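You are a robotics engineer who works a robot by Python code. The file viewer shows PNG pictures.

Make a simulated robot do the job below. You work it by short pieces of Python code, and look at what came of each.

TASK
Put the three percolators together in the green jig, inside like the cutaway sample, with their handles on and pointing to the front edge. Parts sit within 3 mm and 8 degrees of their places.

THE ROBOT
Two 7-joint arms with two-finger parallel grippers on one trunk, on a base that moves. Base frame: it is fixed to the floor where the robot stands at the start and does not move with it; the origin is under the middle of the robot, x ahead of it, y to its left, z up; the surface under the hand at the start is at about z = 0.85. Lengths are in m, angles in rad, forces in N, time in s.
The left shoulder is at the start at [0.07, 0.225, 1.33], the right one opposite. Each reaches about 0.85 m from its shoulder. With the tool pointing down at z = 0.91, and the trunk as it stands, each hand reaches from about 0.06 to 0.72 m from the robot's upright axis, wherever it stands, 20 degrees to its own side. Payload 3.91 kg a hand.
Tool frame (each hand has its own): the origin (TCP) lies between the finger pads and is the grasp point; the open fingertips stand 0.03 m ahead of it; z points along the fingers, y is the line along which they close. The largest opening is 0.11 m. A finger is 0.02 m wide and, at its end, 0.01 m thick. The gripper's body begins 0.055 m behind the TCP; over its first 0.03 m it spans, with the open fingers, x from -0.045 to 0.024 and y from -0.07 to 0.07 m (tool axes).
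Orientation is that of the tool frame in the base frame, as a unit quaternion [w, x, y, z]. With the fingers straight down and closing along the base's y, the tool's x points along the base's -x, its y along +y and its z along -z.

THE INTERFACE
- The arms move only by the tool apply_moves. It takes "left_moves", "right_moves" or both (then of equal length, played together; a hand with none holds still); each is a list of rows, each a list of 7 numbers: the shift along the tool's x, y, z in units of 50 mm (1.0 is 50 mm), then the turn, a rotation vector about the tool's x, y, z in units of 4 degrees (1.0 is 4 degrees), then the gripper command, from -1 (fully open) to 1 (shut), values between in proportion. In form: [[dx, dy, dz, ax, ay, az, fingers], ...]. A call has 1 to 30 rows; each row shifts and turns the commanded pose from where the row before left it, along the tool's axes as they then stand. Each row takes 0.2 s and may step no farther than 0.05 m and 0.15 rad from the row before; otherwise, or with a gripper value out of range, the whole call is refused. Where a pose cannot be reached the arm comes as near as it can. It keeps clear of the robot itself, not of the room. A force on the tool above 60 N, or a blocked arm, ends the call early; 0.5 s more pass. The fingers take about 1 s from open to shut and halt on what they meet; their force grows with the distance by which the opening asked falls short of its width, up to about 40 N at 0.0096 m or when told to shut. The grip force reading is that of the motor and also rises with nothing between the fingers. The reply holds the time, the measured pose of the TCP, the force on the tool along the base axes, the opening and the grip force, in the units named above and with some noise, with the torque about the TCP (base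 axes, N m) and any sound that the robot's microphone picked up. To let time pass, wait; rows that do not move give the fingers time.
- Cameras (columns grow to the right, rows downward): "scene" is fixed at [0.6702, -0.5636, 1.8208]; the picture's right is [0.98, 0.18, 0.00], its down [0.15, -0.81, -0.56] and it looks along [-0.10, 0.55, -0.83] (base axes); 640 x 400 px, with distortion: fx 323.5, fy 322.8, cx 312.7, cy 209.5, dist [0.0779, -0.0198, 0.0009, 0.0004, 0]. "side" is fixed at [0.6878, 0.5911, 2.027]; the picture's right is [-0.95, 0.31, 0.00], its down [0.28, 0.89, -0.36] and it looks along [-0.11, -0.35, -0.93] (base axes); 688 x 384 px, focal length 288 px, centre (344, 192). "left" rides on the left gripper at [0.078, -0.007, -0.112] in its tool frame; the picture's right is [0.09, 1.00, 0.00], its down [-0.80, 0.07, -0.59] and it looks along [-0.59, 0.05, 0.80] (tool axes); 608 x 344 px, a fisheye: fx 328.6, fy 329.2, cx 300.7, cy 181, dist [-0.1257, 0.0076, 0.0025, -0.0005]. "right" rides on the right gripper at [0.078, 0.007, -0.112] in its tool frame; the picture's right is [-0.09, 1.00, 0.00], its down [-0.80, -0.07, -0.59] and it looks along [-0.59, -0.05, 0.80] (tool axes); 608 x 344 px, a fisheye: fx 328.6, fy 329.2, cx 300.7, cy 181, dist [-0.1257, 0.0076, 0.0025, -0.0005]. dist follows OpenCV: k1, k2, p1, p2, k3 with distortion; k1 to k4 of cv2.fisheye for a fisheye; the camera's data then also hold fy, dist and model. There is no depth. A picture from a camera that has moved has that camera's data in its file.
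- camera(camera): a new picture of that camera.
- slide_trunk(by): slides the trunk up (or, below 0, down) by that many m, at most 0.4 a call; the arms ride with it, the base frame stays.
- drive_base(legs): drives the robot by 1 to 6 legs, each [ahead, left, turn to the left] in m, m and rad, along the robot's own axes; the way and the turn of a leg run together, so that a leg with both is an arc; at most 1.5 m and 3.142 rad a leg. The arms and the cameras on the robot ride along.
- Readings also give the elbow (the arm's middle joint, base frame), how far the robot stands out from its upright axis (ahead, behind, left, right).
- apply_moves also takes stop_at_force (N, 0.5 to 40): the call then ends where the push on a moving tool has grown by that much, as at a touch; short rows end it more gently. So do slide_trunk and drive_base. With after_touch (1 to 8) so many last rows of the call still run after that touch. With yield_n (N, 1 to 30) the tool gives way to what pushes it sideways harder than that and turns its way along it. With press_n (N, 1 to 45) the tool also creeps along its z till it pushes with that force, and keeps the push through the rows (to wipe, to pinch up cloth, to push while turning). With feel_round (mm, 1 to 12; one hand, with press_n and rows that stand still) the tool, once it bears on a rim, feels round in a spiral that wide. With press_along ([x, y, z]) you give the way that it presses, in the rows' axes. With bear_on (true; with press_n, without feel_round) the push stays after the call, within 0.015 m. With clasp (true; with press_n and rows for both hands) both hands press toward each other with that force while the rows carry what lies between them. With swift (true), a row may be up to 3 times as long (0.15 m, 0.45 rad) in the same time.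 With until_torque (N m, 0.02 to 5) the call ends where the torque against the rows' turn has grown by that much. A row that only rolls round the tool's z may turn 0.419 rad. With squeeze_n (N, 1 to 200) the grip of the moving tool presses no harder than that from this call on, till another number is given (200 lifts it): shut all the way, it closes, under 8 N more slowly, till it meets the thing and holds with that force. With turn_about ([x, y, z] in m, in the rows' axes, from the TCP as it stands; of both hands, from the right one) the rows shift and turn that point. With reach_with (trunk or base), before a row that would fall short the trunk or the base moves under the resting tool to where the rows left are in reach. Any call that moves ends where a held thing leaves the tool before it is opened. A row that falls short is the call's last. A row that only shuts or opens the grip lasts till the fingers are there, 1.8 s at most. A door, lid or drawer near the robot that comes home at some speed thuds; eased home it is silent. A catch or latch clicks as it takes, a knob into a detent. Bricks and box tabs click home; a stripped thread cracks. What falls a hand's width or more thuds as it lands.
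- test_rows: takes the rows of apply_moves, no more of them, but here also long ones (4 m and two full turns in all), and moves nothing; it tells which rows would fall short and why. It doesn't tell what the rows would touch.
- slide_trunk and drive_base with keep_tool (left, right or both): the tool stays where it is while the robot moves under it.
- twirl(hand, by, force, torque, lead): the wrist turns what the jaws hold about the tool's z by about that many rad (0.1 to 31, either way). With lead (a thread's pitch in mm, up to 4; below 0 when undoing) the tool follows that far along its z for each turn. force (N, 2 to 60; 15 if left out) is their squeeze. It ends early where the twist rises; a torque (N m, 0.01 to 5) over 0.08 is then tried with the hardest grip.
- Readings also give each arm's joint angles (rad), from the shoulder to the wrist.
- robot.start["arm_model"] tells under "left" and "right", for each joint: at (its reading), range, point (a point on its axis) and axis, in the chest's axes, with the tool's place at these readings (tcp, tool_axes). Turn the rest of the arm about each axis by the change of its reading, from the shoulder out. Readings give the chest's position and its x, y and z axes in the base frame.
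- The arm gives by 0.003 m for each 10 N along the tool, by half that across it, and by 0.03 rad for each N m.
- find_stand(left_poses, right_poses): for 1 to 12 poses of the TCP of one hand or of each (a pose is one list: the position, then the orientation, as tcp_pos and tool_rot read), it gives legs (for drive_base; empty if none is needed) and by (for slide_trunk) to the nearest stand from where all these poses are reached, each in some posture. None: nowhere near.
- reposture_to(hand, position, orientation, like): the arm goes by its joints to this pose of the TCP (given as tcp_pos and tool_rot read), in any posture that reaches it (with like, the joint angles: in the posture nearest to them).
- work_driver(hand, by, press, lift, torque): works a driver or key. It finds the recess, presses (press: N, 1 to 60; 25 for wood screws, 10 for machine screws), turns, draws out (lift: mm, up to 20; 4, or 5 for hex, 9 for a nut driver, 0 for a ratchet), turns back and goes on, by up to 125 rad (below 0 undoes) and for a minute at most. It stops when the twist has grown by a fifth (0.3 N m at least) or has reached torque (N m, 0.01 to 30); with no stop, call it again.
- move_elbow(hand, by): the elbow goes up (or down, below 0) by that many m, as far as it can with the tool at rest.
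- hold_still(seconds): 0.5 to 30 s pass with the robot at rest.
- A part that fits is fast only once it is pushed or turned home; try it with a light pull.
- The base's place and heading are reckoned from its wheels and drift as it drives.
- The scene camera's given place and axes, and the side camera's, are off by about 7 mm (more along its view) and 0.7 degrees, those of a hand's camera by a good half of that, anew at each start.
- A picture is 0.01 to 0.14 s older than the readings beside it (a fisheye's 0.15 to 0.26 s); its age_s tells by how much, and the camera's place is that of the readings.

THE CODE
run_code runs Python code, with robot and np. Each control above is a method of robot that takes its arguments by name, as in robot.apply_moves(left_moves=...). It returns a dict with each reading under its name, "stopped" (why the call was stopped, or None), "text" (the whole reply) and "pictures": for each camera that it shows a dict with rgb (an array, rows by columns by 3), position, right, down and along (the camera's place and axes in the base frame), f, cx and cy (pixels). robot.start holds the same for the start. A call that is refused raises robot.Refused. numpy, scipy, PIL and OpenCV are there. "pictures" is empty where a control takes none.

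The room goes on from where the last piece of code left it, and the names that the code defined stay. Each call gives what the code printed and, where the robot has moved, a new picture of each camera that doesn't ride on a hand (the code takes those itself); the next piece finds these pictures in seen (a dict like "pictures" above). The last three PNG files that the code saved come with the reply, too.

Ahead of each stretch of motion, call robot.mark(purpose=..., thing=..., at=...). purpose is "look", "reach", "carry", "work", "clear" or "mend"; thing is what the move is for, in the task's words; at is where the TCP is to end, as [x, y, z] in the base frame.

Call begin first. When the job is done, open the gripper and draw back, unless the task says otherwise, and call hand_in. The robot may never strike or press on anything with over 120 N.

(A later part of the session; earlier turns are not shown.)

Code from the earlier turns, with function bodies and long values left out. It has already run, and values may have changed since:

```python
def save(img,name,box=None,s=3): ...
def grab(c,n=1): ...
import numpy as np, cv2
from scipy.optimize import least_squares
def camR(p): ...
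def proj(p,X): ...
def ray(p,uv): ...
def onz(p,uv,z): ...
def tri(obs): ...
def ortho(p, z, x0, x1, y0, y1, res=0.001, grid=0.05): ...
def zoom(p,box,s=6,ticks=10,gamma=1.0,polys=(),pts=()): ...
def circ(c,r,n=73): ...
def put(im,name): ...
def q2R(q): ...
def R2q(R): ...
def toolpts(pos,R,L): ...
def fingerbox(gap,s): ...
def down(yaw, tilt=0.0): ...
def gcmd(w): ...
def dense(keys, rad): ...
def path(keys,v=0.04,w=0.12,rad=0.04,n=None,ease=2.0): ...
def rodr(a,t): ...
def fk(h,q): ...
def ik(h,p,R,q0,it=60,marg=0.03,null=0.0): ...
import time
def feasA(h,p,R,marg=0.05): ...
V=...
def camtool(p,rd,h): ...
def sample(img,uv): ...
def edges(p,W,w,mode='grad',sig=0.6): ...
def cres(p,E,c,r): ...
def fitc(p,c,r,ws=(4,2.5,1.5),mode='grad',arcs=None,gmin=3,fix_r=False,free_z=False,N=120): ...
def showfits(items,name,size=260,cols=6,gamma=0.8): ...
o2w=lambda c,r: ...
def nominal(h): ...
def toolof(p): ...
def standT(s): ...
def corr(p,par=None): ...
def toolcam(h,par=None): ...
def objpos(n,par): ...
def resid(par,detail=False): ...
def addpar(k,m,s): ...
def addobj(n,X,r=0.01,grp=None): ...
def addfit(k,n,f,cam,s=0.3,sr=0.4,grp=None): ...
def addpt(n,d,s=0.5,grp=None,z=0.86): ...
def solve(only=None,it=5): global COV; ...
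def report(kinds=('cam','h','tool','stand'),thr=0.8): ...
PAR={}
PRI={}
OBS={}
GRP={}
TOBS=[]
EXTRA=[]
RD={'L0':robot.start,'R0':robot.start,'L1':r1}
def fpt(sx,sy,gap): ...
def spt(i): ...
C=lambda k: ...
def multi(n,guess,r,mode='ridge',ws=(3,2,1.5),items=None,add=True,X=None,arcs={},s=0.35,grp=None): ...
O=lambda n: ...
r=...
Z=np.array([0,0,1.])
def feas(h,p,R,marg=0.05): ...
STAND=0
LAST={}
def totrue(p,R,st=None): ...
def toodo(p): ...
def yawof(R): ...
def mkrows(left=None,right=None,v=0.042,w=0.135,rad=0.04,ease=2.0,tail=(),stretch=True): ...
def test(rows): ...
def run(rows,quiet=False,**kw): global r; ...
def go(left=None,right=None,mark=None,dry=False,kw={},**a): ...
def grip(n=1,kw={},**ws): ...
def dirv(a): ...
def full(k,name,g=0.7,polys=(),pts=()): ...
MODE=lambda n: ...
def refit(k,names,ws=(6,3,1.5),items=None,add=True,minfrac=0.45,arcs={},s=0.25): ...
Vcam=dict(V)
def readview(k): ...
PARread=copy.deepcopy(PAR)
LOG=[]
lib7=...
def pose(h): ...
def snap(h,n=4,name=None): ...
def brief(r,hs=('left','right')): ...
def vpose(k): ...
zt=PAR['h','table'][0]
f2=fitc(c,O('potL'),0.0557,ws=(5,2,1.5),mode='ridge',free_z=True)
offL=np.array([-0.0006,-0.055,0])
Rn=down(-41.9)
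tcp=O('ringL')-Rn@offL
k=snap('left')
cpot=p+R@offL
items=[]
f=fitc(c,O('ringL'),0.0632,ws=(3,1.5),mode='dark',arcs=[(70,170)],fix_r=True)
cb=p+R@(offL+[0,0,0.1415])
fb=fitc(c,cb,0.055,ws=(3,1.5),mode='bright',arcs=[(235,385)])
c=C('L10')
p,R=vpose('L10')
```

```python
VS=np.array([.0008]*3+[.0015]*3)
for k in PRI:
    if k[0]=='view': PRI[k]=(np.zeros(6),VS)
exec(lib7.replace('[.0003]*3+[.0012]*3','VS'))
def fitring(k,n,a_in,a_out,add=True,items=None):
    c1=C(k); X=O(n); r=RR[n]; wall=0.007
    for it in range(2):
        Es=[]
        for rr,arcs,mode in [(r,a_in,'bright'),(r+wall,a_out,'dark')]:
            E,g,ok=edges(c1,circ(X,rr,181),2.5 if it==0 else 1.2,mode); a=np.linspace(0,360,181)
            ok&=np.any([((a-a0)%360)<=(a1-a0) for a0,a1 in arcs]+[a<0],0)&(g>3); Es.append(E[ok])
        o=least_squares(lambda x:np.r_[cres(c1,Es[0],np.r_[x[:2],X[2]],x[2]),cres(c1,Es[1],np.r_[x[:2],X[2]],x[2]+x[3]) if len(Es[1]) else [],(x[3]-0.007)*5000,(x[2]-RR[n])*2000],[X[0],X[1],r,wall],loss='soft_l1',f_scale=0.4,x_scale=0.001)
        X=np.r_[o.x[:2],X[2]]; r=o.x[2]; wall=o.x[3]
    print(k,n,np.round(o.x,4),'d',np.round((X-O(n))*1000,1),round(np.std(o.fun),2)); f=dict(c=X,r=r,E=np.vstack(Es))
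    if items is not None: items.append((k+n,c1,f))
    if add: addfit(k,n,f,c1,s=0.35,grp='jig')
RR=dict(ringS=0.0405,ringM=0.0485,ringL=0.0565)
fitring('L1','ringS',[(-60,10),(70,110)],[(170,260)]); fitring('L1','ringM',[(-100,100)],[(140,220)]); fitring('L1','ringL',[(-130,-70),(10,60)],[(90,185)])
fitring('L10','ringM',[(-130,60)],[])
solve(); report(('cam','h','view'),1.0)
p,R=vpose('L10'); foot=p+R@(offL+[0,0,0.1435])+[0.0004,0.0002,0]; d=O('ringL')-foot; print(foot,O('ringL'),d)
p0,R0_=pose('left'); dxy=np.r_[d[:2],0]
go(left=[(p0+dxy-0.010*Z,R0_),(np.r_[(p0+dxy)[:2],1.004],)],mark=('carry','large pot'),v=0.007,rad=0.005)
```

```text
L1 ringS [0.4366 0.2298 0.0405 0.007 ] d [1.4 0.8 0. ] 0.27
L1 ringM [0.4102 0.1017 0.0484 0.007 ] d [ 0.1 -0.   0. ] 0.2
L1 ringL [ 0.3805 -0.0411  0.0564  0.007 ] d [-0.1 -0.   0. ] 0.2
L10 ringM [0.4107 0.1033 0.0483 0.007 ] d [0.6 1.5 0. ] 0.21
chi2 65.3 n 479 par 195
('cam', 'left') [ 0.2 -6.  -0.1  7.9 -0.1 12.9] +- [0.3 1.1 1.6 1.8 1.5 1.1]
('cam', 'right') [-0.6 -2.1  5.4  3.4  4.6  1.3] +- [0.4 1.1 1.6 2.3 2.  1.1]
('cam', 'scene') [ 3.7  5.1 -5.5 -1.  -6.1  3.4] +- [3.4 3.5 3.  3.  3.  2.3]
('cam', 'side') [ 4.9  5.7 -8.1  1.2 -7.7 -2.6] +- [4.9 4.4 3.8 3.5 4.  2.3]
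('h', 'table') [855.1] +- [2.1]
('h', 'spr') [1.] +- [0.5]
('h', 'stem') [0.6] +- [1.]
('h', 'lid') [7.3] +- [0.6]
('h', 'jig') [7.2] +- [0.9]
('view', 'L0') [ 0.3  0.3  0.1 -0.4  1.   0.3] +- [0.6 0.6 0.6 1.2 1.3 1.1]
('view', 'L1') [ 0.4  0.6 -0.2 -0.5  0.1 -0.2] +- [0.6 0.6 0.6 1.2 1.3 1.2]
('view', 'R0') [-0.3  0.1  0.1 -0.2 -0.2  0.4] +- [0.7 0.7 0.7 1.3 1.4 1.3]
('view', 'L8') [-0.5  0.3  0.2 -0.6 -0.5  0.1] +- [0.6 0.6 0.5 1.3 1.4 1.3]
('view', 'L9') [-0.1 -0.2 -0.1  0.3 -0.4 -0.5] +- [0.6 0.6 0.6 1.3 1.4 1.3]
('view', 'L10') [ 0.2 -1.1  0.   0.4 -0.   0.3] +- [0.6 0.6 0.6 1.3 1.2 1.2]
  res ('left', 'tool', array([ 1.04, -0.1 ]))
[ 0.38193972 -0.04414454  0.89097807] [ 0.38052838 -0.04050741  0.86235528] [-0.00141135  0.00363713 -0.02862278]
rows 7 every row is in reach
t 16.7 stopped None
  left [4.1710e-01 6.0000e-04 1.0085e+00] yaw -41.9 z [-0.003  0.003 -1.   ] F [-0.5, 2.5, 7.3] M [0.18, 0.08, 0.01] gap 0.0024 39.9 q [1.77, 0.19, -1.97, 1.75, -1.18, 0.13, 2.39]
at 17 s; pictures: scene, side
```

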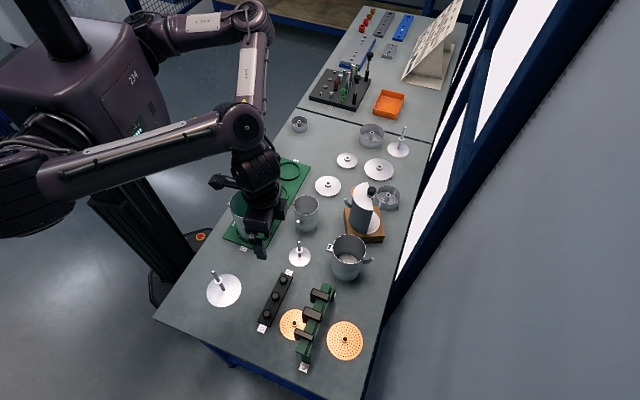

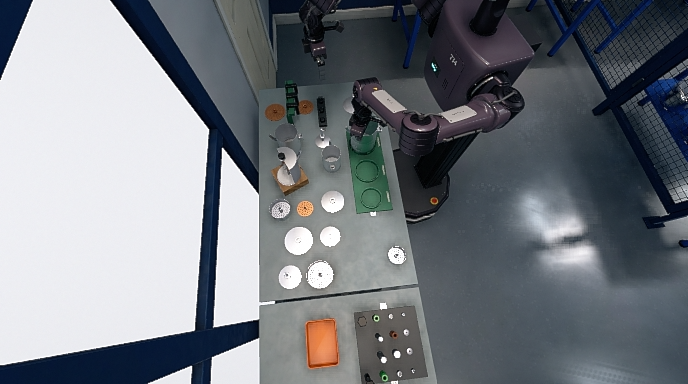

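```python
np.set_printoptions(suppress=True,linewidth=200)
k=snap('left'); print(k)
refit(k,['potS','lidM','lidS','sprS'],ws=(3,1.5))
fitring(k,'ringM',[(-130,60)],[])
solve(only=lambda q:q==('view',k)); print(PAR['view',k]*1000)
p,R=vpose(k); foot=p+R@(offL+[0,0,0.1435]); print(p,foot,O('ringL'))
c=C(k)
put(zoom(c,(170,0,470,140),5.3,10,0.6),'a.png')
put(zoom(c,(170,0,470,140),5.3,10,0.6,[circ(foot,0.0565),circ(O('ringL')+0.014*Z,0.0595),circ(O('ringL')+0.014*Z,0.0635),circ(O('ringM')+0.014*Z,0.0515),circ(O('ringM')+0.014*Z,0.0555)]),'b.png')
```

```text
L11
   L11 potS [0.5496 0.02   0.9643] d [ 1.6 -0.1] 0.04 0.18 0.65
   L11 lidM [0.6    0.193  0.8624] d [2.2 1.1] 0.0495 0.17 0.92
   L11 lidS [0.6542 0.3355 0.8624] d [1.4 1. ] 0.0405 0.24 0.72
   L11 sprS [0.722  0.1857 0.8562] d [2.6 1.1] 0.035 0.22 1.0
L11 ringM [0.4114 0.1038 0.0485 0.007 ] d [1.1 1.1 0. ] 0.24
chi2 72.5 n 500 par 6
[-0.61132538 -0.42157819 -0.64892519  0.89523334 -0.92706332 -0.67051521]
[0.41642109 0.00012557 1.00783391] [ 0.37956679 -0.04086455  0.86437945] [ 0.38052838 -0.04050741  0.86235528]
at 17 s; pictures: a.png, b.png
```

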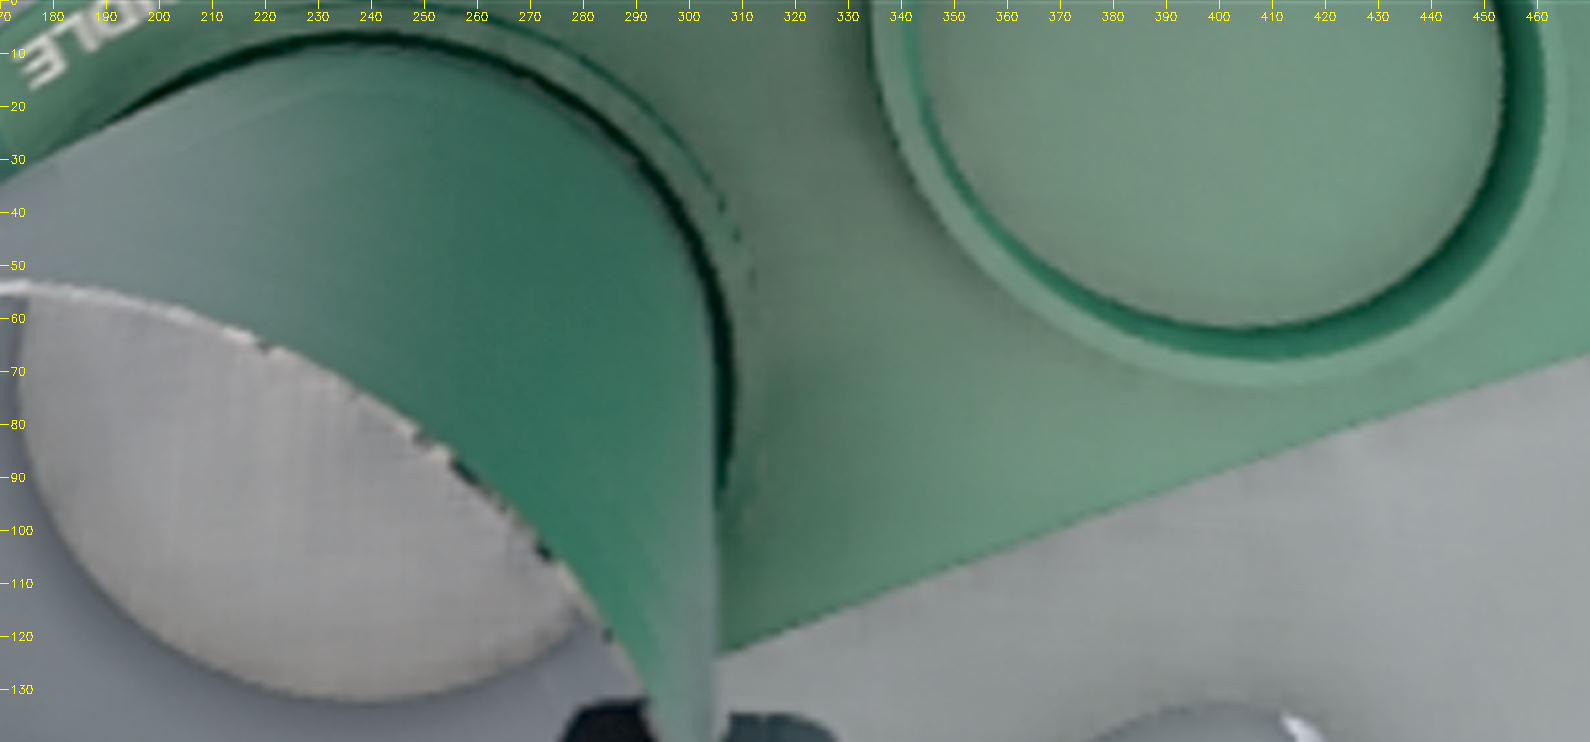

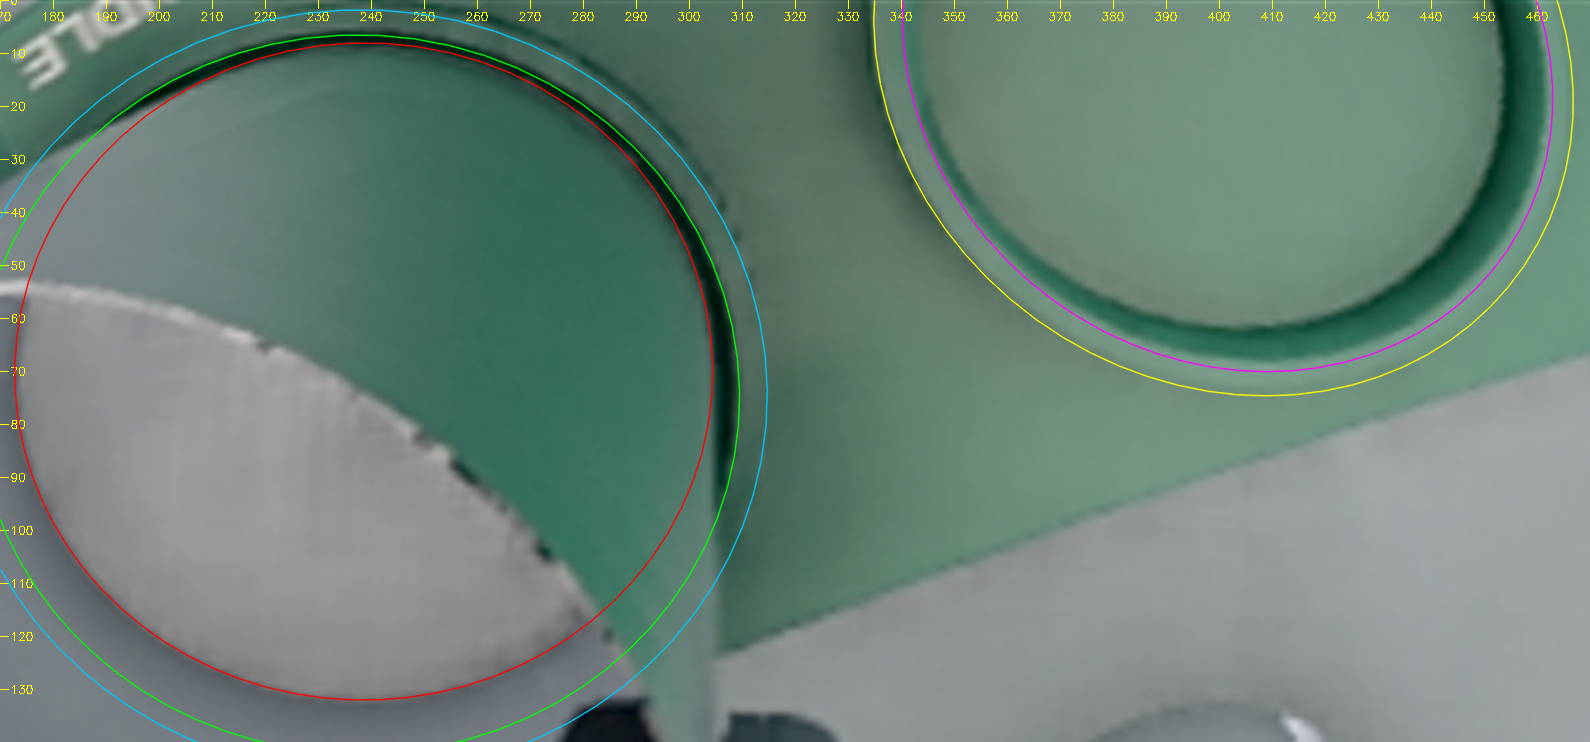

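```python
robot.mark(purpose='clear',thing='large pot',at=[float(x) for x in pose('left')[0]])
grip(left=0.02)
k1=snap('left')
c=C(k1); p,R=vpose(k1)
a=fitc(C('L11'),vpose('L11')[0]+vpose('L11')[1]@(offL+[0,0,-0.005]),0.056,ws=(4,2,1.5),mode='ridge'); b=fitc(c,a['c'],a['r'],ws=(4,2,1.5),mode='ridge'); print(a['c'],a['r'],b['c'],b['r'])
p,R=pose('left')
g=O('potS')-0.005*Z
go(left=[(p+0.06*Z,R,0.025),(np.r_[g[:2],1.06],down(-90),0.09),(g+0.07*Z,down(-102),0.1),(g,),(g+0.06*Z,),(O('ringS')+0.16*Z,down(-11.6)),(O('ringS')+0.105*Z,)],dry=True)
go(left=[(p+0.065*Z,R,0.025),(np.r_[g[:2],1.07],down(-95),0.095),(g+0.06*Z,down(-102),0.1)],mark=('reach','small pot'),rad=0.03)
k=snap('left'); print(k); full(k,'a.png',polys=[circ(O(n),PAR['obj',n][3]) for n in ['potS','stemS','potM','sprM']]+[circ(O('ringL')+0.149*Z,0.0558)])
```

```text
t 18.9 stopped None
  left [0.4167 0.0023 1.0073] yaw -41.9 z [-0.002  0.005 -1.   ] F [0.2, 0.0, 0.2] M [0.0, 0.01, -0.01] gap 0.0205 0.0 q [1.77, 0.2, -1.97, 1.76, -1.18, 0.12, 2.39]
[ 0.38004484 -0.04145499  1.01287787] 0.05647885608726633 [ 0.3805639  -0.03779219  1.01287787] 0.05606953735918414
rows 27 every row is in reach
rows 12 every row is in reach
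t 22.2 stopped None
  left [0.5487 0.0203 1.0151] yaw -101.9 z [-0.002 -0.001 -1.   ] F [0.3, -0.7, 0.1] M [0.0, -0.01, 0.03] gap 0.1029 0.2 q [1.87, 0.03, -2.25, 1.29, -0.99, 0.46, 1.09]
L13
at 22 s; pictures: scene, side, a.png
```

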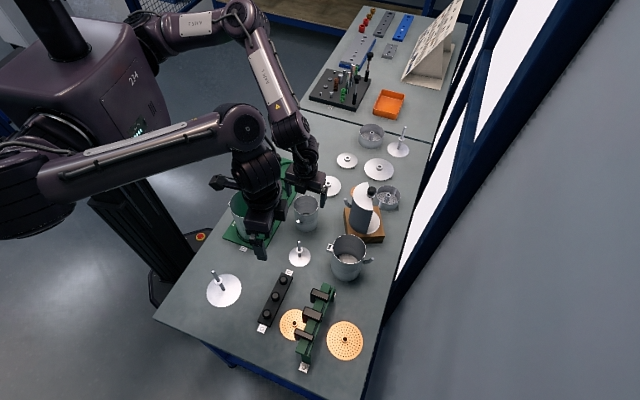

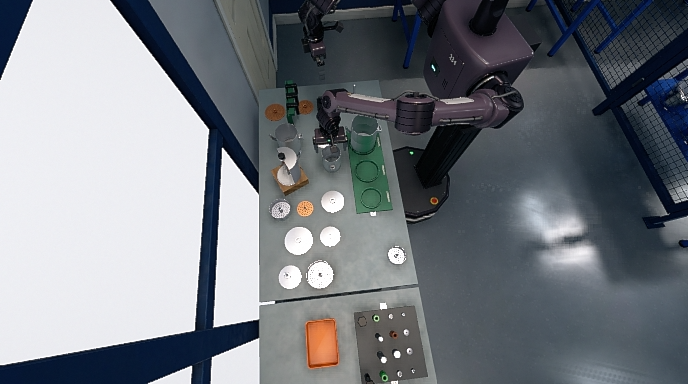

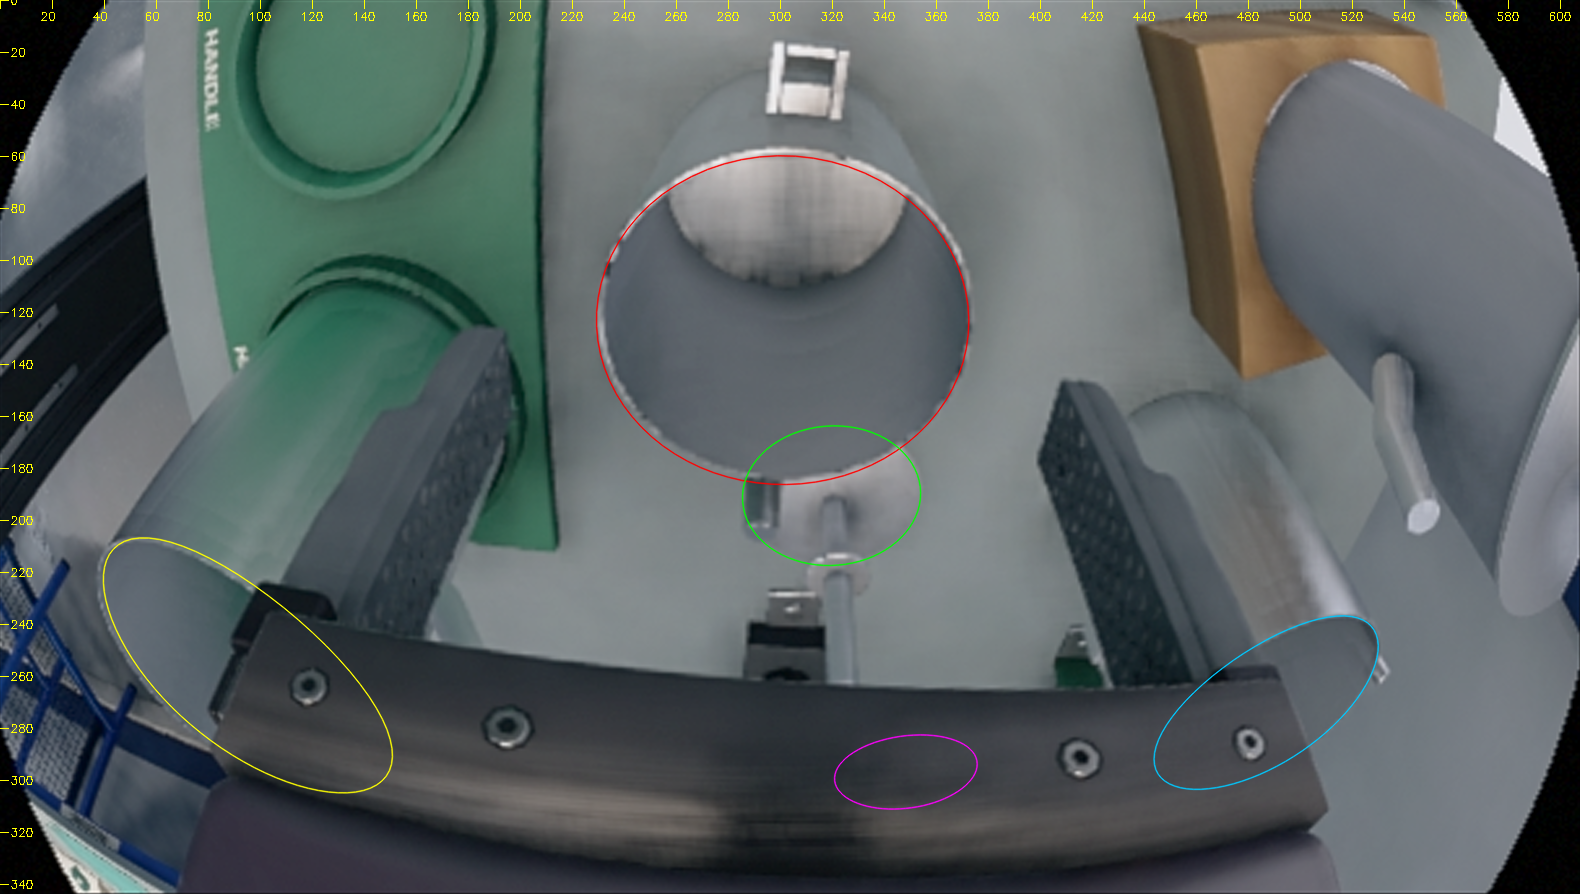

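```python
items=[]
refit('L13',['potS','potM'],ws=(4,2,1.5),items=items,minfrac=0.3)
fitring('L13','ringM',[(-150,-10)],[],items=items)
addpt('jigBR',dict(L13=(214.3,210.8),D1=(345.5,130.8)),0.5,'jig')
addobj('potLj',O('ringL')+0.149*Z,0.0558)
kd=snap('side',6); ks=snap('scene',6)
refit('L13',['potLj'],ws=(4,2,1.5),items=items,minfrac=0.2); refit(kd,['potLj'],ws=(2,1.5),items=items,s=0.35)
solve(); report(('cam','h','view'),1.0)
for n in ['potLj','ringL','potS','ringS','ringM','potM']: print(n,O(n),PAR['obj',n][3],COV['obj',n][:3])
showfits(items,'a.png',320,5)
put(zoom(V['L13'],(285,8,335,58),14,5,1.3),'b.png')
```

```text
L13 potS [0.5491 0.021  0.9643] d [1. 1.] 0.0398 0.32 0.85
   L13 potM [ 0.7038 -0.1238  0.9839] d [-0.3 -1.1] 0.0501 0.36 0.43
L13 ringM [0.4104 0.1062 0.0508 0.007 ] d [0.1 3.5 0. ] 0.74
   L13 potLj [ 0.3773 -0.0415  1.0114] d [-3.2 -0.9] 0.0565 0.26 0.48
   D14 potLj [ 0.3792 -0.0426  1.0114] d [-1.3 -2.1] 0.0572 0.31 0.72
chi2 114.8 n 539 par 221
('cam', 'left') [-0.  -6.   0.2  9.  -1.7 13.5] +- [0.3 1.1 1.5 1.7 1.4 1. ]
('cam', 'right') [-0.7 -2.   5.8  4.2  3.5  1.4] +- [0.4 1.1 1.5 2.2 1.9 1.1]
('cam', 'scene') [ 2.7  5.6 -3.4 -1.9 -7.2  4.4] +- [3.3 3.5 2.9 2.9 2.9 2.2]
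('cam', 'side') [ 6.4  5.2 -6.6  1.7 -6.3 -2.8] +- [4.7 4.4 3.6 3.4 3.8 2.2]
('h', 'table') [856.1] +- [2.]
('h', 'spr') [1.1] +- [0.5]
('h', 'stem') [0.8] +- [1.]
('h', 'lid') [7.2] +- [0.6]
('h', 'jig') [6.7] +- [0.8]
('view', 'L0') [ 0.1  0.2  0.4 -0.1  0.9  0.9] +- [0.6 0.6 0.5 1.2 1.2 1. ]
('view', 'L1') [ 0.6  0.7 -0.3 -0.5  0.3  0.2] +- [0.6 0.6 0.6 1.2 1.3 1.1]
('view', 'R0') [-0.1  0.3  0.1 -0.5 -0.2  0.2] +- [0.7 0.7 0.7 1.3 1.3 1.3]
('view', 'L8') [-0.3  0.5  0.4 -0.7 -0.2  0.2] +- [0.6 0.6 0.5 1.3 1.3 1.3]
('view', 'L9') [ 0.1 -0.2  0.1  0.4 -0.1 -0.5] +- [0.6 0.6 0.6 1.3 1.4 1.3]
('view', 'L10') [ 0.4 -0.8  0.3 -0.4  0.   0.9] +- [0.5 0.5 0.5 1.2 1.2 1.1]
('view', 'L11') [-0.3  0.  -0.3  0.3 -0.9  0. ] +- [0.5 0.5 0.5 1.3 1.2 1.2]
('view', 'L12') [-0. -0. -0. -0. -0. -0.] +- [0.8 0.8 0.8 1.5 1.5 1.5]
('view', 'L13') [-0.4 -0.7 -0.7  1.4 -0.2 -2.2] +- [0.5 0.5 0.5 1.4 1.4 1.3]
  res ('R0', 'potM', array([ 0.39, -0.39,  1.55]))
  res ('L13', 'potM', array([ 0.71, -0.18, -1.29]))
  res ('L13', 'ringM', array([ 0.27,  0.66, -1.81]))
  res ('left', 'tool', array([ 1.2 , -0.13]))
potLj [ 0.37870793 -0.04210902  1.01152415] 0.056076986073547795 [0.00331736 0.00276048 0.00289367]
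ringL [ 0.38124216 -0.03987861  0.86280207] 0.056309813331933224 [0.00080805 0.00086607 0.2       ]
potS [0.54877755 0.02020424 0.96443666] 0.03972689927709627 [0.00045863 0.00045902 0.00188114]
ringS [0.43712925 0.23060552 0.86280207] 0.040421237966439844 [0.00076794 0.00074097 0.2       ]
ringM [0.41091251 0.10325487 0.86280207] 0.0485884195646812 [0.00048831 0.00050124 0.2       ]
potM [ 0.70343879 -0.12233511  0.98493833] 0.04874412975344992 [0.00079514 0.00084995 0.00198108]
at 22 s; pictures: a.png, b.png
```

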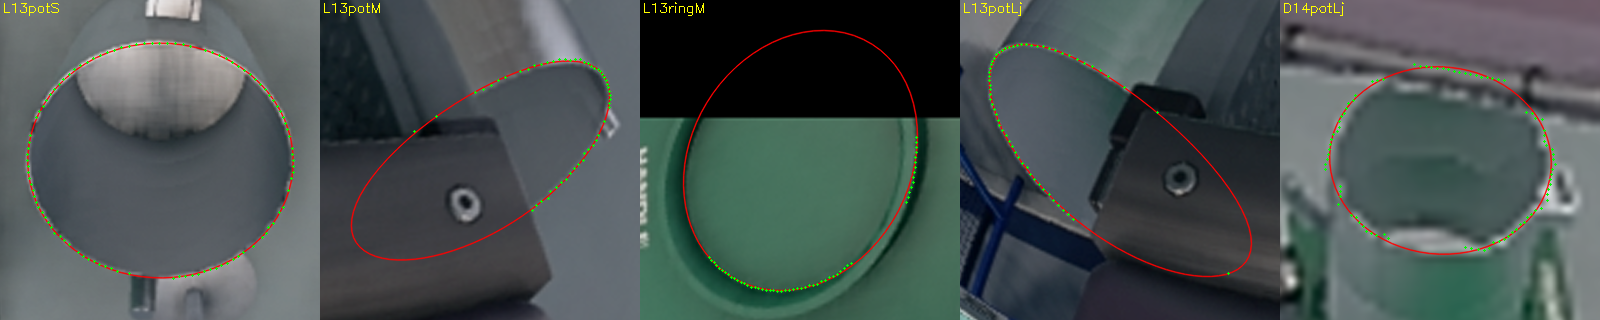

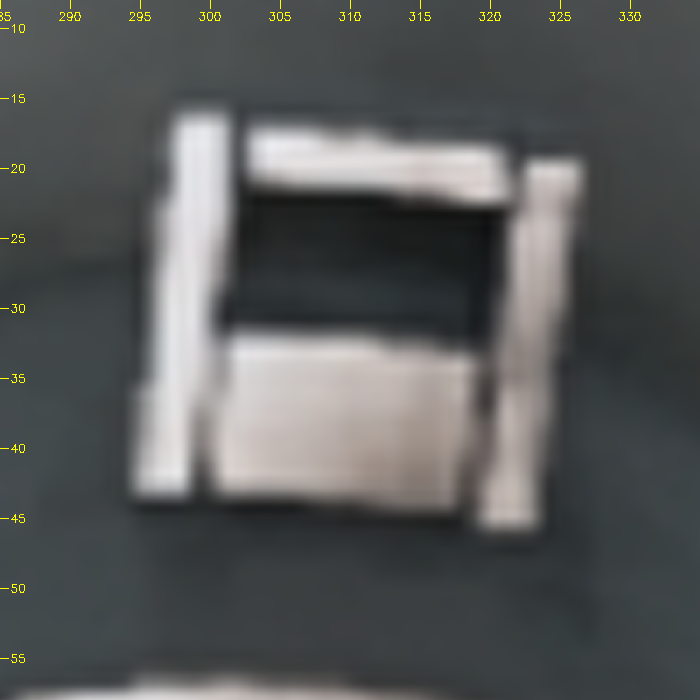

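```python
lib8 = r'''
def camrays(p,E):
    q=dict(p); q.update(right=[1,0,0],down=[0,1,0],along=[0,0,1]); return ray(q,E)
def gmask(k):
    p=V[k]; m=np.zeros(p['rgb'].shape[:2],np.uint8)
    if p['cam'] not in('left','right'): return m
    h=p['cam']; tc=toolcam(h); g=RD[k][h+'_finger_gap']/2
    for s in(-1,1):
        for (z0,z1,t) in[(-0.065,0.008,0.021),(0.0,0.031,0.0145)]:
            B=np.array([[x,s*y,z] for x in(-0.0125,0.011) for y in(g,g+t) for z in np.linspace(z0,z1,5)])
            cv2.fillConvexPoly(m,cv2.convexHull(np.round(proj(tc,B)).astype(np.int32)),1)
    b={'left':[(70,344),(72,270),(84,222),(120,222),(122,236),(200,250),(300,260),(400,262),(472,253),(500,253),(515,310),(525,344)],
       'right':[(55,344),(75,285),(90,240),(120,240),(124,250),(200,253),(300,251),(400,243),(490,220),(520,220),(540,280),(545,344)]}[h]
    cv2.fillPoly(m,[np.array(b,np.int32)],1)
    yy,xx=np.mgrid[:344,:608]; m[np.hypot(xx-300.7,yy-181)>305]=1
    return cv2.dilate(m,np.ones((3,3),np.uint8))
def addedges(k,n,E,c,r,s=0.25,sb=0.3,nmax=20):
    cam=C(k)
    if len(E)>nmax: E=E[np.round(np.linspace(0,len(E)-1,nmax)).astype(int)]
    sc=(cres(cam,E,c,r-1e-4)-cres(cam,E,c,r))/1e-4; N=len(E); sp=s*np.sqrt(max(N/5,1))
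    OBS[k,n]=dict(D=camrays(cam,E),E=E,sc=sc,s=sp,al=1-1/np.sqrt(1+N*sb**2/sp**2))
def vres(k,L,par,detail=False):
    c=corr(V[k],par); R=np.array([c['right'],c['down'],c['along']]); o=c['position']; out=[]; lab=[]
    pts=[(n,ob) for n,ob in L if 'uv' in ob]
    if pts:
        X=np.array([objpos(n,par) for n,ob in pts]); uv=proj(c,X); dist=np.linalg.norm(X-o,axis=1)
        for i,(n,ob) in enumerate(pts):
            e=list((uv[i]-ob['uv'])/ob['s'])
            if ob.get('ar'): e.append((par['obj',n][3]/dist[i]-ob['ar'])*c['f']/ob.get('sr',0.4))
            out+=e; lab.append((k,n,np.round(np.array(e)*ob['s'],2)))
    for n,ob in L:
        if 'D' not in ob: continue
        cc=objpos(n,par); d=ob['D']@R; X=o[:2]+d[:,:2]*((cc[2]-o[2])/d[:,2])[:,None]
        e=(np.linalg.norm(X-cc[:2],axis=1)-par['obj',n][3])*ob['sc']
        lab.append((k,n,np.round([e.mean(),np.abs(e-e.mean()).max()],2))); out+=list((e-ob['al']*e.mean())/ob['s'])
    return lab if detail else np.array(out)
def tres(par,detail=False):
    tc={h:toolcam(h,par) for h in('left','right')}; out=[];lab=[]
    for h,fn,uv,s in TOBS:
        e=(proj(tc[h],fn(par))-uv)/s; out+=list(e); lab.append((h,'tool',np.round(e*s,2)))
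    return lab if detail else np.array(out)
def blocks():
    byv={}
    for (k,n),o in OBS.items(): byv.setdefault(k,[]).append((n,o))
    B=[]
    for k,L in byv.items():
        dep={('cam',V[k]['cam']),('view',k),('stand',V[k].get('stand',0))}
        for n,o in L:
            dep.add(('obj',n))
            if n in GRP: dep|={('h','table'),('h',GRP[n])}
        B.append((lambda par,detail=False,k=k,L=L:vres(k,L,par,detail),dep))
    B.append((tres,{('cam','left'),('cam','right'),('tool','fing'),('tool','screw')}))
    for fn,dep in EXTRA: B.append((lambda par,detail=False,fn=fn:[('extra','',np.atleast_1d(fn(par))*0.3)] if detail else np.atleast_1d(fn(par)),set(dep)))
    return B
def rob(x): return np.sign(x)*np.sqrt(8*(np.sqrt(1+x*x/4)-1))
def solve(only=None,it=5):
    keys=[k for k in PAR if only is None or only(k)]; off=dict(zip(keys,np.cumsum([0]+[len(PAR[k]) for k in keys]))); n=sum(len(PAR[k]) for k in keys)
    B=[b for b in blocks() if b[1]&set(keys)]
    def cost(par): return sum(np.sum(rob(fn(par))**2) for fn,d in B)+sum(np.sum(((par[k]-PRI[k][0])/PRI[k][1])**2) for k in keys)
    c0=cost(PAR)
    for i in range(it):
        H=np.zeros((n,n)); g=np.zeros(n); m=0
        for fn,dep in B:
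            f=fn(PAR); w=(1+f*f/4)**-0.25; cols=[];idx=[]; m+=len(f)
            for k in dep:
                if k not in off: continue
                for j in range(len(PAR[k])):
                    par=dict(PAR); v=PAR[k].copy(); v[j]+=1e-6; par[k]=v; cols.append((fn(par)-f)/1e-6*w); idx.append(off[k]+j)
            J=np.array(cols).T; H[np.ix_(idx,idx)]+=J.T@J; g[idx]+=J.T@(f*w)
        for k in keys:
            s=slice(off[k],off[k]+len(PAR[k])); H[s,s]+=np.diag(PRI[k][1]**-2.); g[s]+=(PAR[k]-PRI[k][0])/PRI[k][1]**2
        dx=-np.linalg.solve(H,g); a=1.
        while True:
            par=dict(PAR); par.update({k:PAR[k]+a*dx[off[k]:off[k]+len(PAR[k])] for k in keys}); c1=cost(par)
            if c1<=c0 or a<0.1: break
            a/=2
        PAR.update(par); done=c0-c1<0.1; c0=c1
        if done: break
    sd=np.sqrt(np.diag(np.linalg.inv(H))); COV.update({k:sd[off[k]:off[k]+len(PAR[k])] for k in keys}); print('chi2',round(c0,1),'n',m,'par',n)
def report(kinds=('cam','h'),thr=1.0,last=0):
    for k in PAR:
        if k[0] in kinds: print(k,np.round((np.r_[objpos(k[1],PAR),PAR[k][3]] if k[0]=='obj' else PAR[k])*1000,1),'+-',np.round(COV.get(k,0)*1000,1))
    for k in [k for k in PAR if k[0]=='view'][::-1][:last]: print(k,np.round(PAR[k]*1000,1))
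    for fn,d in blocks():
        for l in fn(PAR,True):
            if np.abs(l[2]).max()>thr: print('  res',l)
def show(*names):
    for n in names: print(n,np.round(np.r_[O(n),PAR['obj',n][3]]*1000,1),'+-',np.round(COV.get(('obj',n),np.zeros(4))*1000,1))
def fitm(k,c,r,ws=(4,2,1.2),mode='grad',arcs=None,gmin=2,sr=0.001,N=120,mask=True):
    p=C(k); c=np.array(c,float); r0=r; M=gmask(k) if mask else None
    for w in ws:
        E,g,ok=edges(p,circ(c,r,N+1),w,mode); ok&=g>gmin; ok[-1]=False
        if M is not None: ok&=M[np.clip(np.round(E[:,1]).astype(int),0,M.shape[0]-1),np.clip(np.round(E[:,0]).astype(int),0,M.shape[1]-1)]==0
        if arcs is not None:
            a=np.linspace(0,360,N+1); ok&=np.any([((a-a0)%360)<=(a1-a0) for a0,a1 in arcs],0)
        E=E[ok]
        if len(E)<12: return None
        o=least_squares(lambda x:np.r_[cres(p,E,np.r_[x[:2],c[2]],x[2]),(x[2]-r0)/sr*0.6,(x[2]-r0)/sr*0.6],[c[0],c[1],r],loss='soft_l1' if w>2.5 else 'cauchy',f_scale=max(0.3,w/8),x_scale=0.001)
        c=np.r_[o.x[:2],c[2]]; r=o.x[2]
    e=cres(p,E,c,r); inl=np.abs(e)<0.7
    if inl.sum()<8: return None
    return dict(c=c,r=r,E=E[inl],rms=float(np.sqrt(np.mean(e[inl]**2))),frac=inl.sum()/N)
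MODE=lambda n:{'pot':'ridge','spr':'orange','lid':'bright','ste':'bright','bas':'ridge','rin':'bright'}.get(n[:3],'bright')
def refit(k,names,ws=(5,2.5,1.3),add=True,minfrac=0.25,arcs={},s=0.25,modes={}):
    out={}
    for n in names:
        f=fitm(k,O(n),PAR['obj',n][3],ws=ws,mode=modes.get(n,MODE(n)),arcs=arcs.get(n))
        if f is None: print('  ',n,'none'); continue
        print('  ',k,n,np.round(f['c'],4),'d',np.round((f['c']-O(n))[:2]*1000,1),'r',round(f['r'],4),round(f['rms'],2),round(f['frac'],2)); out[n]=f
        ITEMS.append((k+n,C(k),f))
        if add and f['frac']>minfrac: addedges(k,n,f['E'],f['c'],f['r'],s=s)
    return out
def fits(name='a.png',size=320,cols=5):
    if ITEMS: showfits(ITEMS,name,size,cols)
    ITEMS.clear()
ITEMS=[]
'''
open('lib8.py','w').write(lib8); exec(lib8)
for key in [('L13','potM'),('L13','ringM'),('L13','potLj'),('D14','potLj')]: OBS.pop(key)
solve()
for (k,n),o in list(OBS.items()):
    if k[0] in 'LR' and o.get('ar') and n[:3] in('pot','lid','spr','ste'): refit(k,[n],ws=(2,1.3))
refit('L13',['potM','potLj','ringM'],ws=(2.5,1.3),arcs=dict(ringM=[(-190,-80)])); refit('D14',['potLj'],ws=(1.5,1.2),arcs=dict(potLj=[(-40,220)]))
fits('a.png',200,8)
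t=time.time(); solve(); report(last=9); print(time.time()-t); show('potLj','ringL','ringM','ringS','potS','potM')
im=V['L13']['rgb'].copy(); im[gmask('L13')>0]//=2; im2=V['R0']['rgb'].copy(); im2[gmask('R0')>0,1]=120; put(np.hstack([im,im2]),'b.png')
```

```text
chi2 72.9 n 306 par 221
   L0 stemM [0.8502 0.439  0.8561] d [-0.1 -0.3] r 0.0438 0.19 0.68
   L0 lidL [0.7808 0.3115 0.8627] d [-0.  0.] r 0.0571 0.2 1.0
   L0 lidS [0.6528 0.3343 0.8627] d [ 0.  -0.2] r 0.0414 0.17 1.0
   L0 lidM [0.5981 0.192  0.8627] d [0. 0.] r 0.0493 0.18 1.0
   L0 sprS [0.7194 0.1849 0.8565] d [-0.1  0. ] r 0.0348 0.1 1.0
   R0 stemS [ 0.5527 -0.1133  0.8561] d [-0.1  0. ] r 0.0361 0.19 0.96
   R0 sprM [ 0.5827 -0.3258  0.8565] d [ 0. -0.] r 0.0425 0.14 1.0
   R0 sprL [ 0.7303 -0.3417  0.8565] d [ 0.8 -0.3] r 0.0501 0.1 0.52
   R0 lidM [0.5982 0.1919 0.8627] d [ 0.2 -0.1] r 0.0491 0.13 1.0
   R0 lidS [0.6531 0.3342 0.8627] d [ 0.3 -0.3] r 0.041 0.2 0.83
   R0 lidL [0.7809 0.3118 0.8627] d [0.  0.3] r 0.0569 0.16 0.84
   R0 sprS [0.7194 0.1845 0.8565] d [-0.1 -0.4] r 0.0348 0.1 1.0
   R0 stemM [0.8503 0.4401 0.8561] d [0.  0.8] r 0.0436 0.16 0.97
   L1 lidM [0.5976 0.1918 0.8627] d [-0.4 -0.2] r 0.0492 0.18 0.82
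   L0 potL [0.5309 0.4129 1.0037] d [0. 0.] r 0.0558 0.21 0.98
   L1 potL [0.5315 0.4133 1.0037] d [0.6 0.4] r 0.0566 0.23 0.84
   R0 potM [ 0.7045 -0.1226  0.9839] d [ 0.1 -0.3] r 0.0479 0.28 0.68
   L0 potM [ 0.7044 -0.1223  0.9839] d [-0.1  0. ] r 0.0486 0.35 0.9
   R0 potS [0.5483 0.0203 0.9642] d [-0.2  0.1] r 0.0398 0.22 0.95
   L0 potS [0.5486 0.0199 0.9642] d [ 0.1 -0.3] r 0.04 0.26 0.96
   L8 potL [0.5309 0.4129 1.0037] d [ 0. -0.] r 0.0556 0.23 0.82
   L8 lidS [0.6527 0.3345 0.8627] d [-0. -0.] r 0.0412 0.17 1.0
   L8 lidM [0.5976 0.192  0.8627] d [-0.4 -0. ] r 0.0491 0.15 0.41
   L8 lidL [0.7809 0.3112 0.8627] d [ 0.1 -0.2] r 0.0572 0.13 0.57
   L8 sprS [0.7196 0.1849 0.8565] d [ 0.1 -0. ] r 0.0348 0.15 1.0
   L9 lidS [0.6528 0.3345 0.8627] d [0. 0.] r 0.0412 0.18 1.0
   L9 sprS [0.7194 0.1849 0.8565] d [-0.1 -0. ] r 0.0348 0.21 1.0
   L9 lidM [0.5978 0.1923 0.8627] d [-0.3  0.3] r 0.0489 0.16 0.52
   L9 lidL [0.7813 0.3113 0.8627] d [ 0.4 -0.1] r 0.0574 0.15 0.62
   L10 potS [0.5485 0.0203 0.9642] d [-0.   0.1] r 0.0397 0.21 0.93
   L10 lidM [0.5981 0.192  0.8627] d [ 0.1 -0. ] r 0.0492 0.15 0.99
   L10 lidS [0.6521 0.3338 0.8627] d [-0.6 -0.7] r 0.0409 0.19 0.61
   L10 sprS [0.7198 0.1851 0.8565] d [0.3 0.2] r 0.0348 0.17 1.0
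   L11 potS [0.5484 0.0199 0.9642] d [-0.2 -0.2] r 0.0398 0.15 0.52
   L11 lidM [0.5982 0.1921 0.8627] d [0.2 0.1] r 0.0492 0.16 0.92
   L11 lidS [0.6512 0.3318 0.8627] d [-1.6 -2.7] r 0.0387 0.28 0.52
   L11 sprS [0.7196 0.1849 0.8565] d [0.1 0. ] r 0.0348 0.21 1.0
   L13 potS [0.5485 0.0202 0.9642] d [ 0. -0.] r 0.0399 0.33 0.87
   L13 potM [ 0.7041 -0.1238  0.9839] d [-0.3 -1.5] r 0.0492 0.31 0.35
   L13 potLj [ 0.3763 -0.0421  1.0114] d [-4.3 -1.5] r 0.0562 0.25 0.42
   L13 ringM [0.4086 0.1032 0.8626] d [-2.1  0.2] r 0.0485 0.11 0.31
   D14 potLj [ 0.3788 -0.0435  1.0114] d [-1.7 -3. ] r 0.0576 0.34 0.55
chi2 245.5 n 1032 par 221
('cam', 'left') [ 0.1 -5.6  0.5  7.  -1.2 13.2] +- [0.2 1.1 1.5 1.3 1.2 1. ]
('cam', 'right') [-0.7 -1.7  6.   2.5  3.5  1.4] +- [0.3 1.1 1.5 1.8 1.7 1.1]
('cam', 'scene') [ 5.2  6.2 -3.6 -2.4 -5.   3.1] +- [3.1 3.2 2.7 2.7 2.8 2.1]
('cam', 'side') [ 7.4  5.6 -5.2  1.5 -5.5 -3.1] +- [4.2 4.2 3.3 3.3 3.5 1.9]
('h', 'table') [855.6] +- [2.]
('h', 'spr') [1.] +- [0.5]
('h', 'stem') [0.9] +- [0.8]
('h', 'lid') [7.2] +- [0.5]
('h', 'jig') [8.2] +- [0.7]
('view', 'L13') [-0.4 -0.5 -0.4  0.3 -0.3 -0.1]
('view', 'L12') [0. 0. 0. 0. 0. 0.]
('view', 'L11') [-0.6  0.1 -0.2 -0.5 -0.8  0.4]
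('view', 'L10') [ 0.3 -0.9  0.4 -0.7 -0.4  1.1]
('view', 'L9') [-0.  -0.3 -0.1  0.6 -0.9 -1.9]
('view', 'L8') [-0.3  0.3  0.3 -0.7 -0.9 -0.6]
('view', 'R0') [ 0.1  0.2 -0.3 -0.7 -0.3  0.4]
('view', 'L1') [ 0.7  0.7 -0.1 -0.7  0.8 -0.1]
('view', 'L0') [ 0.2  0.4  0.3 -0.3  1.4  0.7]
  res ('L10', 'jigBL', array([1.12, 0.2 ]))
  res ('L11', 'lidS', array([-0.58,  1.13]))
  res ('left', 'tool', array([ 1.25, -0.12]))
2.3332676887512207
potLj [ 379.6  -41.3 1012.2   56.4] +- [1.3 1.4 2.1 0.9]
ringL [380.8 -39.3 863.8  56.1] +- [  0.8   0.8 200.    0.5]
ringM [410.3 103.1 863.8  48.3] +- [  0.5   0.5 200.    0.2]
ringS [436.6 230.4 863.8  40.3] +- [  0.7   0.7 200.    0.5]
potS [548.6  20.1 964.   39.8] +- [0.4 0.4 1.8 0.2]
potM [ 704.2 -122.3  983.8   47.9] +- [0.6 0.6 1.9 0.3]
at 22 s; pictures: a.png, b.png
```

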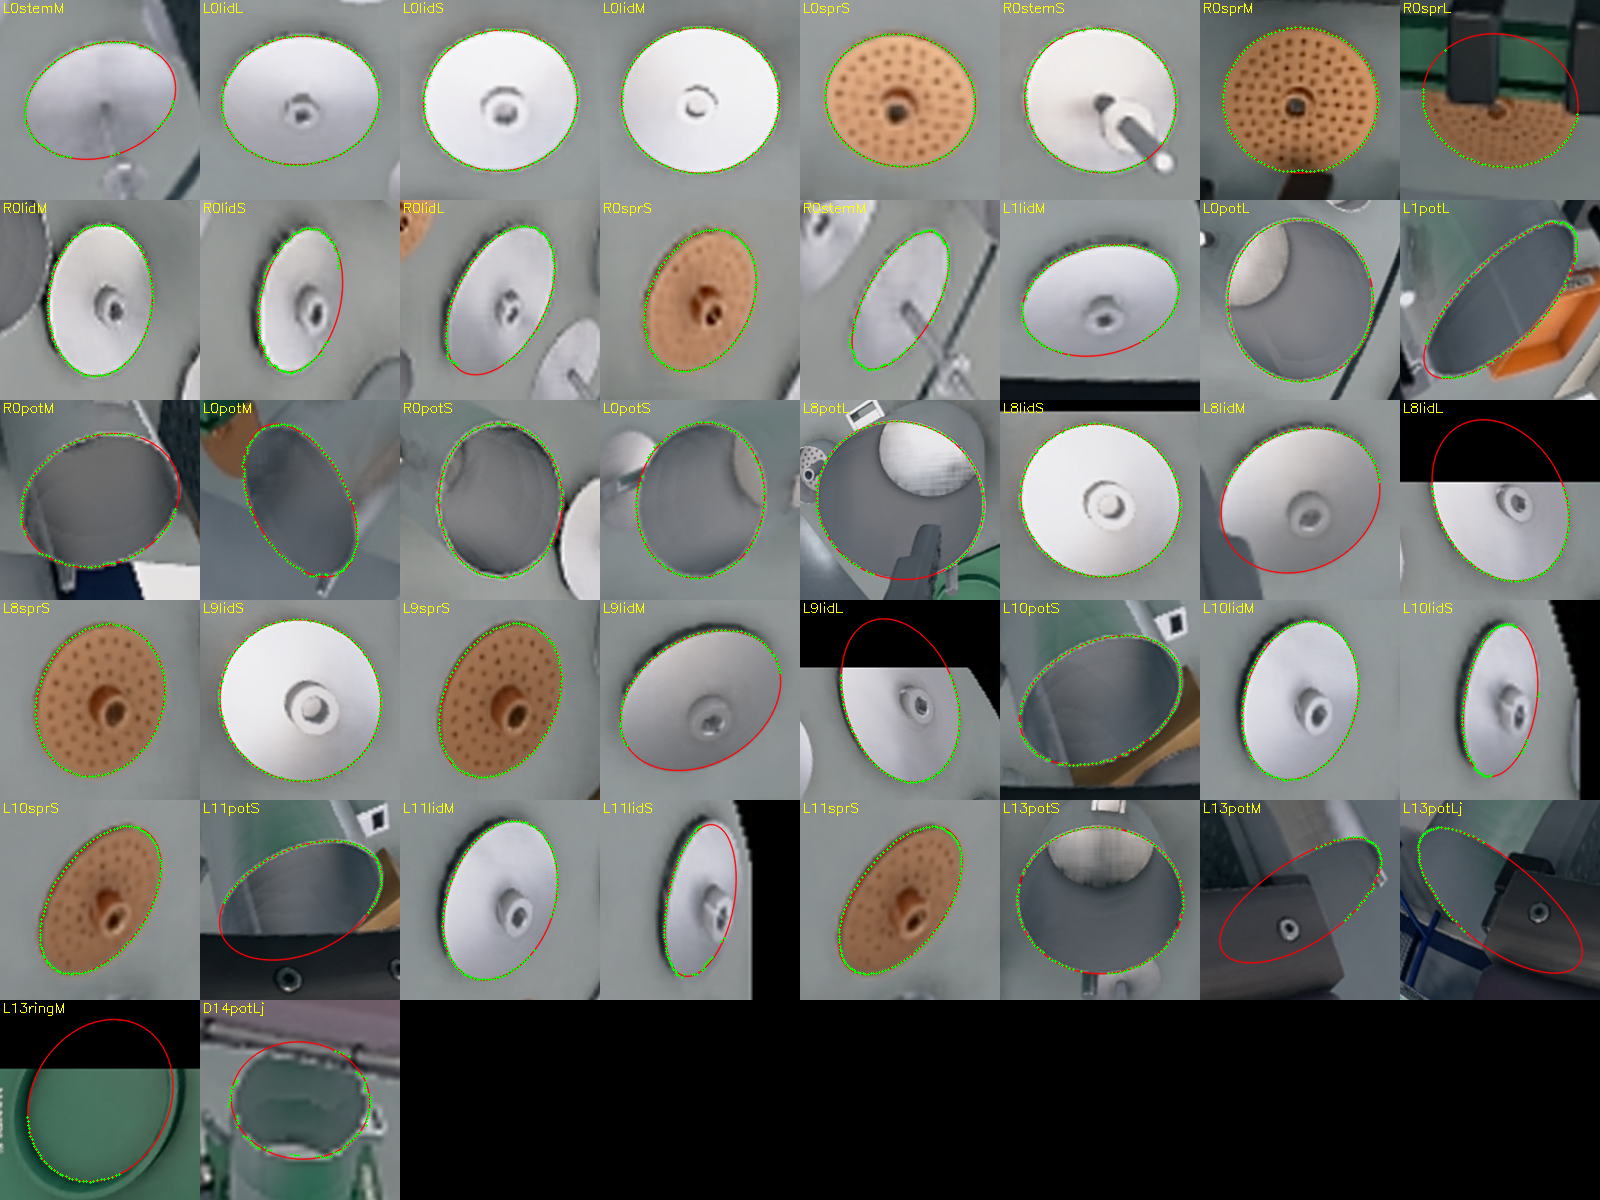

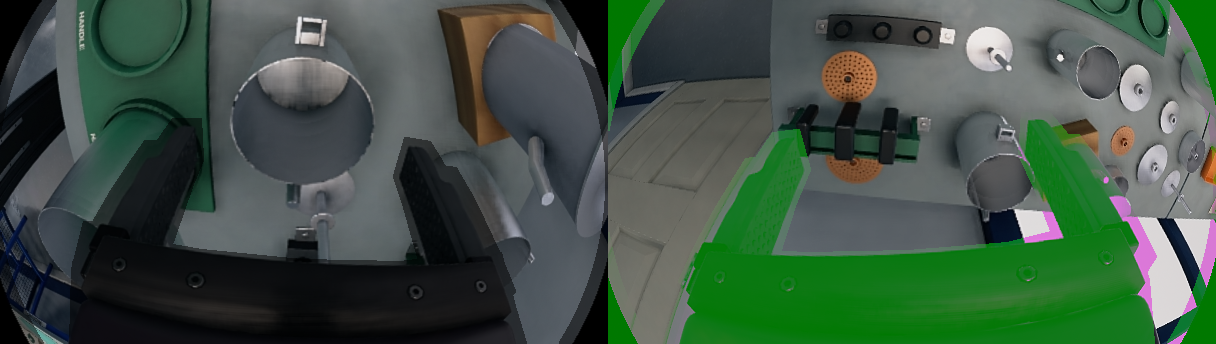

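```python
OBS.pop(('L11','lidS'))
addpt('lugS',dict(L13=(310.5,27.2)),0.4); solve(); show('lugS')
d=O('lugS')-O('potS'); aS=np.degrees(np.arctan2(d[1],d[0])); print(aS,np.hypot(*d[:2]),d[2])
c=C('L13'); cs=[onz(c,uv,O('lugS')[2]) for uv in [(301.4,21.3),(321.4,22.8),(320.6,33.2),(300.6,31.7)]]; print(np.linalg.norm(cs[0]-cs[1]),np.linalg.norm(cs[1]-cs[2]))
def here(k):
    # a shift wanted in the map, from the pose fitted at view k, as a target for go()
    pv,Rv=vpose(k); p,R=pose(V[k]['cam']); return p-pv
e=here('L13'); print(e)
g=O('potS')-0.005*Z+e
go(left=[(g+0.03*Z,down(-102),0.098),(g,None,0.094)],mark=('reach','small pot'),v=0.025,rad=0.01)
grip(left=0.0)
k=snap('left'); print(k); refit(k,['potS'],add=False); p,R=vpose(k); print(p,R.T@(ITEMS[-1][2]['c']-p)); fits()
```

```text
chi2 224.1 n 1014 par 221
lugS [558.6  70.2 930.2  10. ] +- [ 0.5  0.5  2.1 50. ]
78.60774484010304 0.05109421192342889 -0.03388135062291886
0.011773250942675848 0.006866903565479587
[0.00046151 0.00057911 0.00036331]
rows 5 every row is in reach
t 24.0 stopped None
  left [0.5474 0.0188 0.9598] yaw -101.9 z [ 0.001 -0.007 -1.   ] F [-0.4, 0.3, -0.2] M [0.01, 0.01, 0.01] gap 0.0939 0.1 q [1.72, 0.02, -2.24, 1.2, -0.97, 0.37, 1.04]
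t 25.1 stopped None
  left [0.5474 0.0191 0.9602] yaw -101.9 z [ 0.001 -0.002 -1.   ] F [0.1, 0.6, 0.2] M [-0.03, 0.11, -0.02] gap 0.0797 40.2 q [1.72, 0.01, -2.24, 1.2, -0.98, 0.37, 1.04]
L16
   L16 potS [0.5472 0.0188 0.9641] d [-1.4 -1.4] r 0.0402 0.27 0.57
[0.5474 0.0191 0.9602] [-0.00037862 -0.00012718 -0.00386849]
at 25 s; pictures: scene, side, a.png
```

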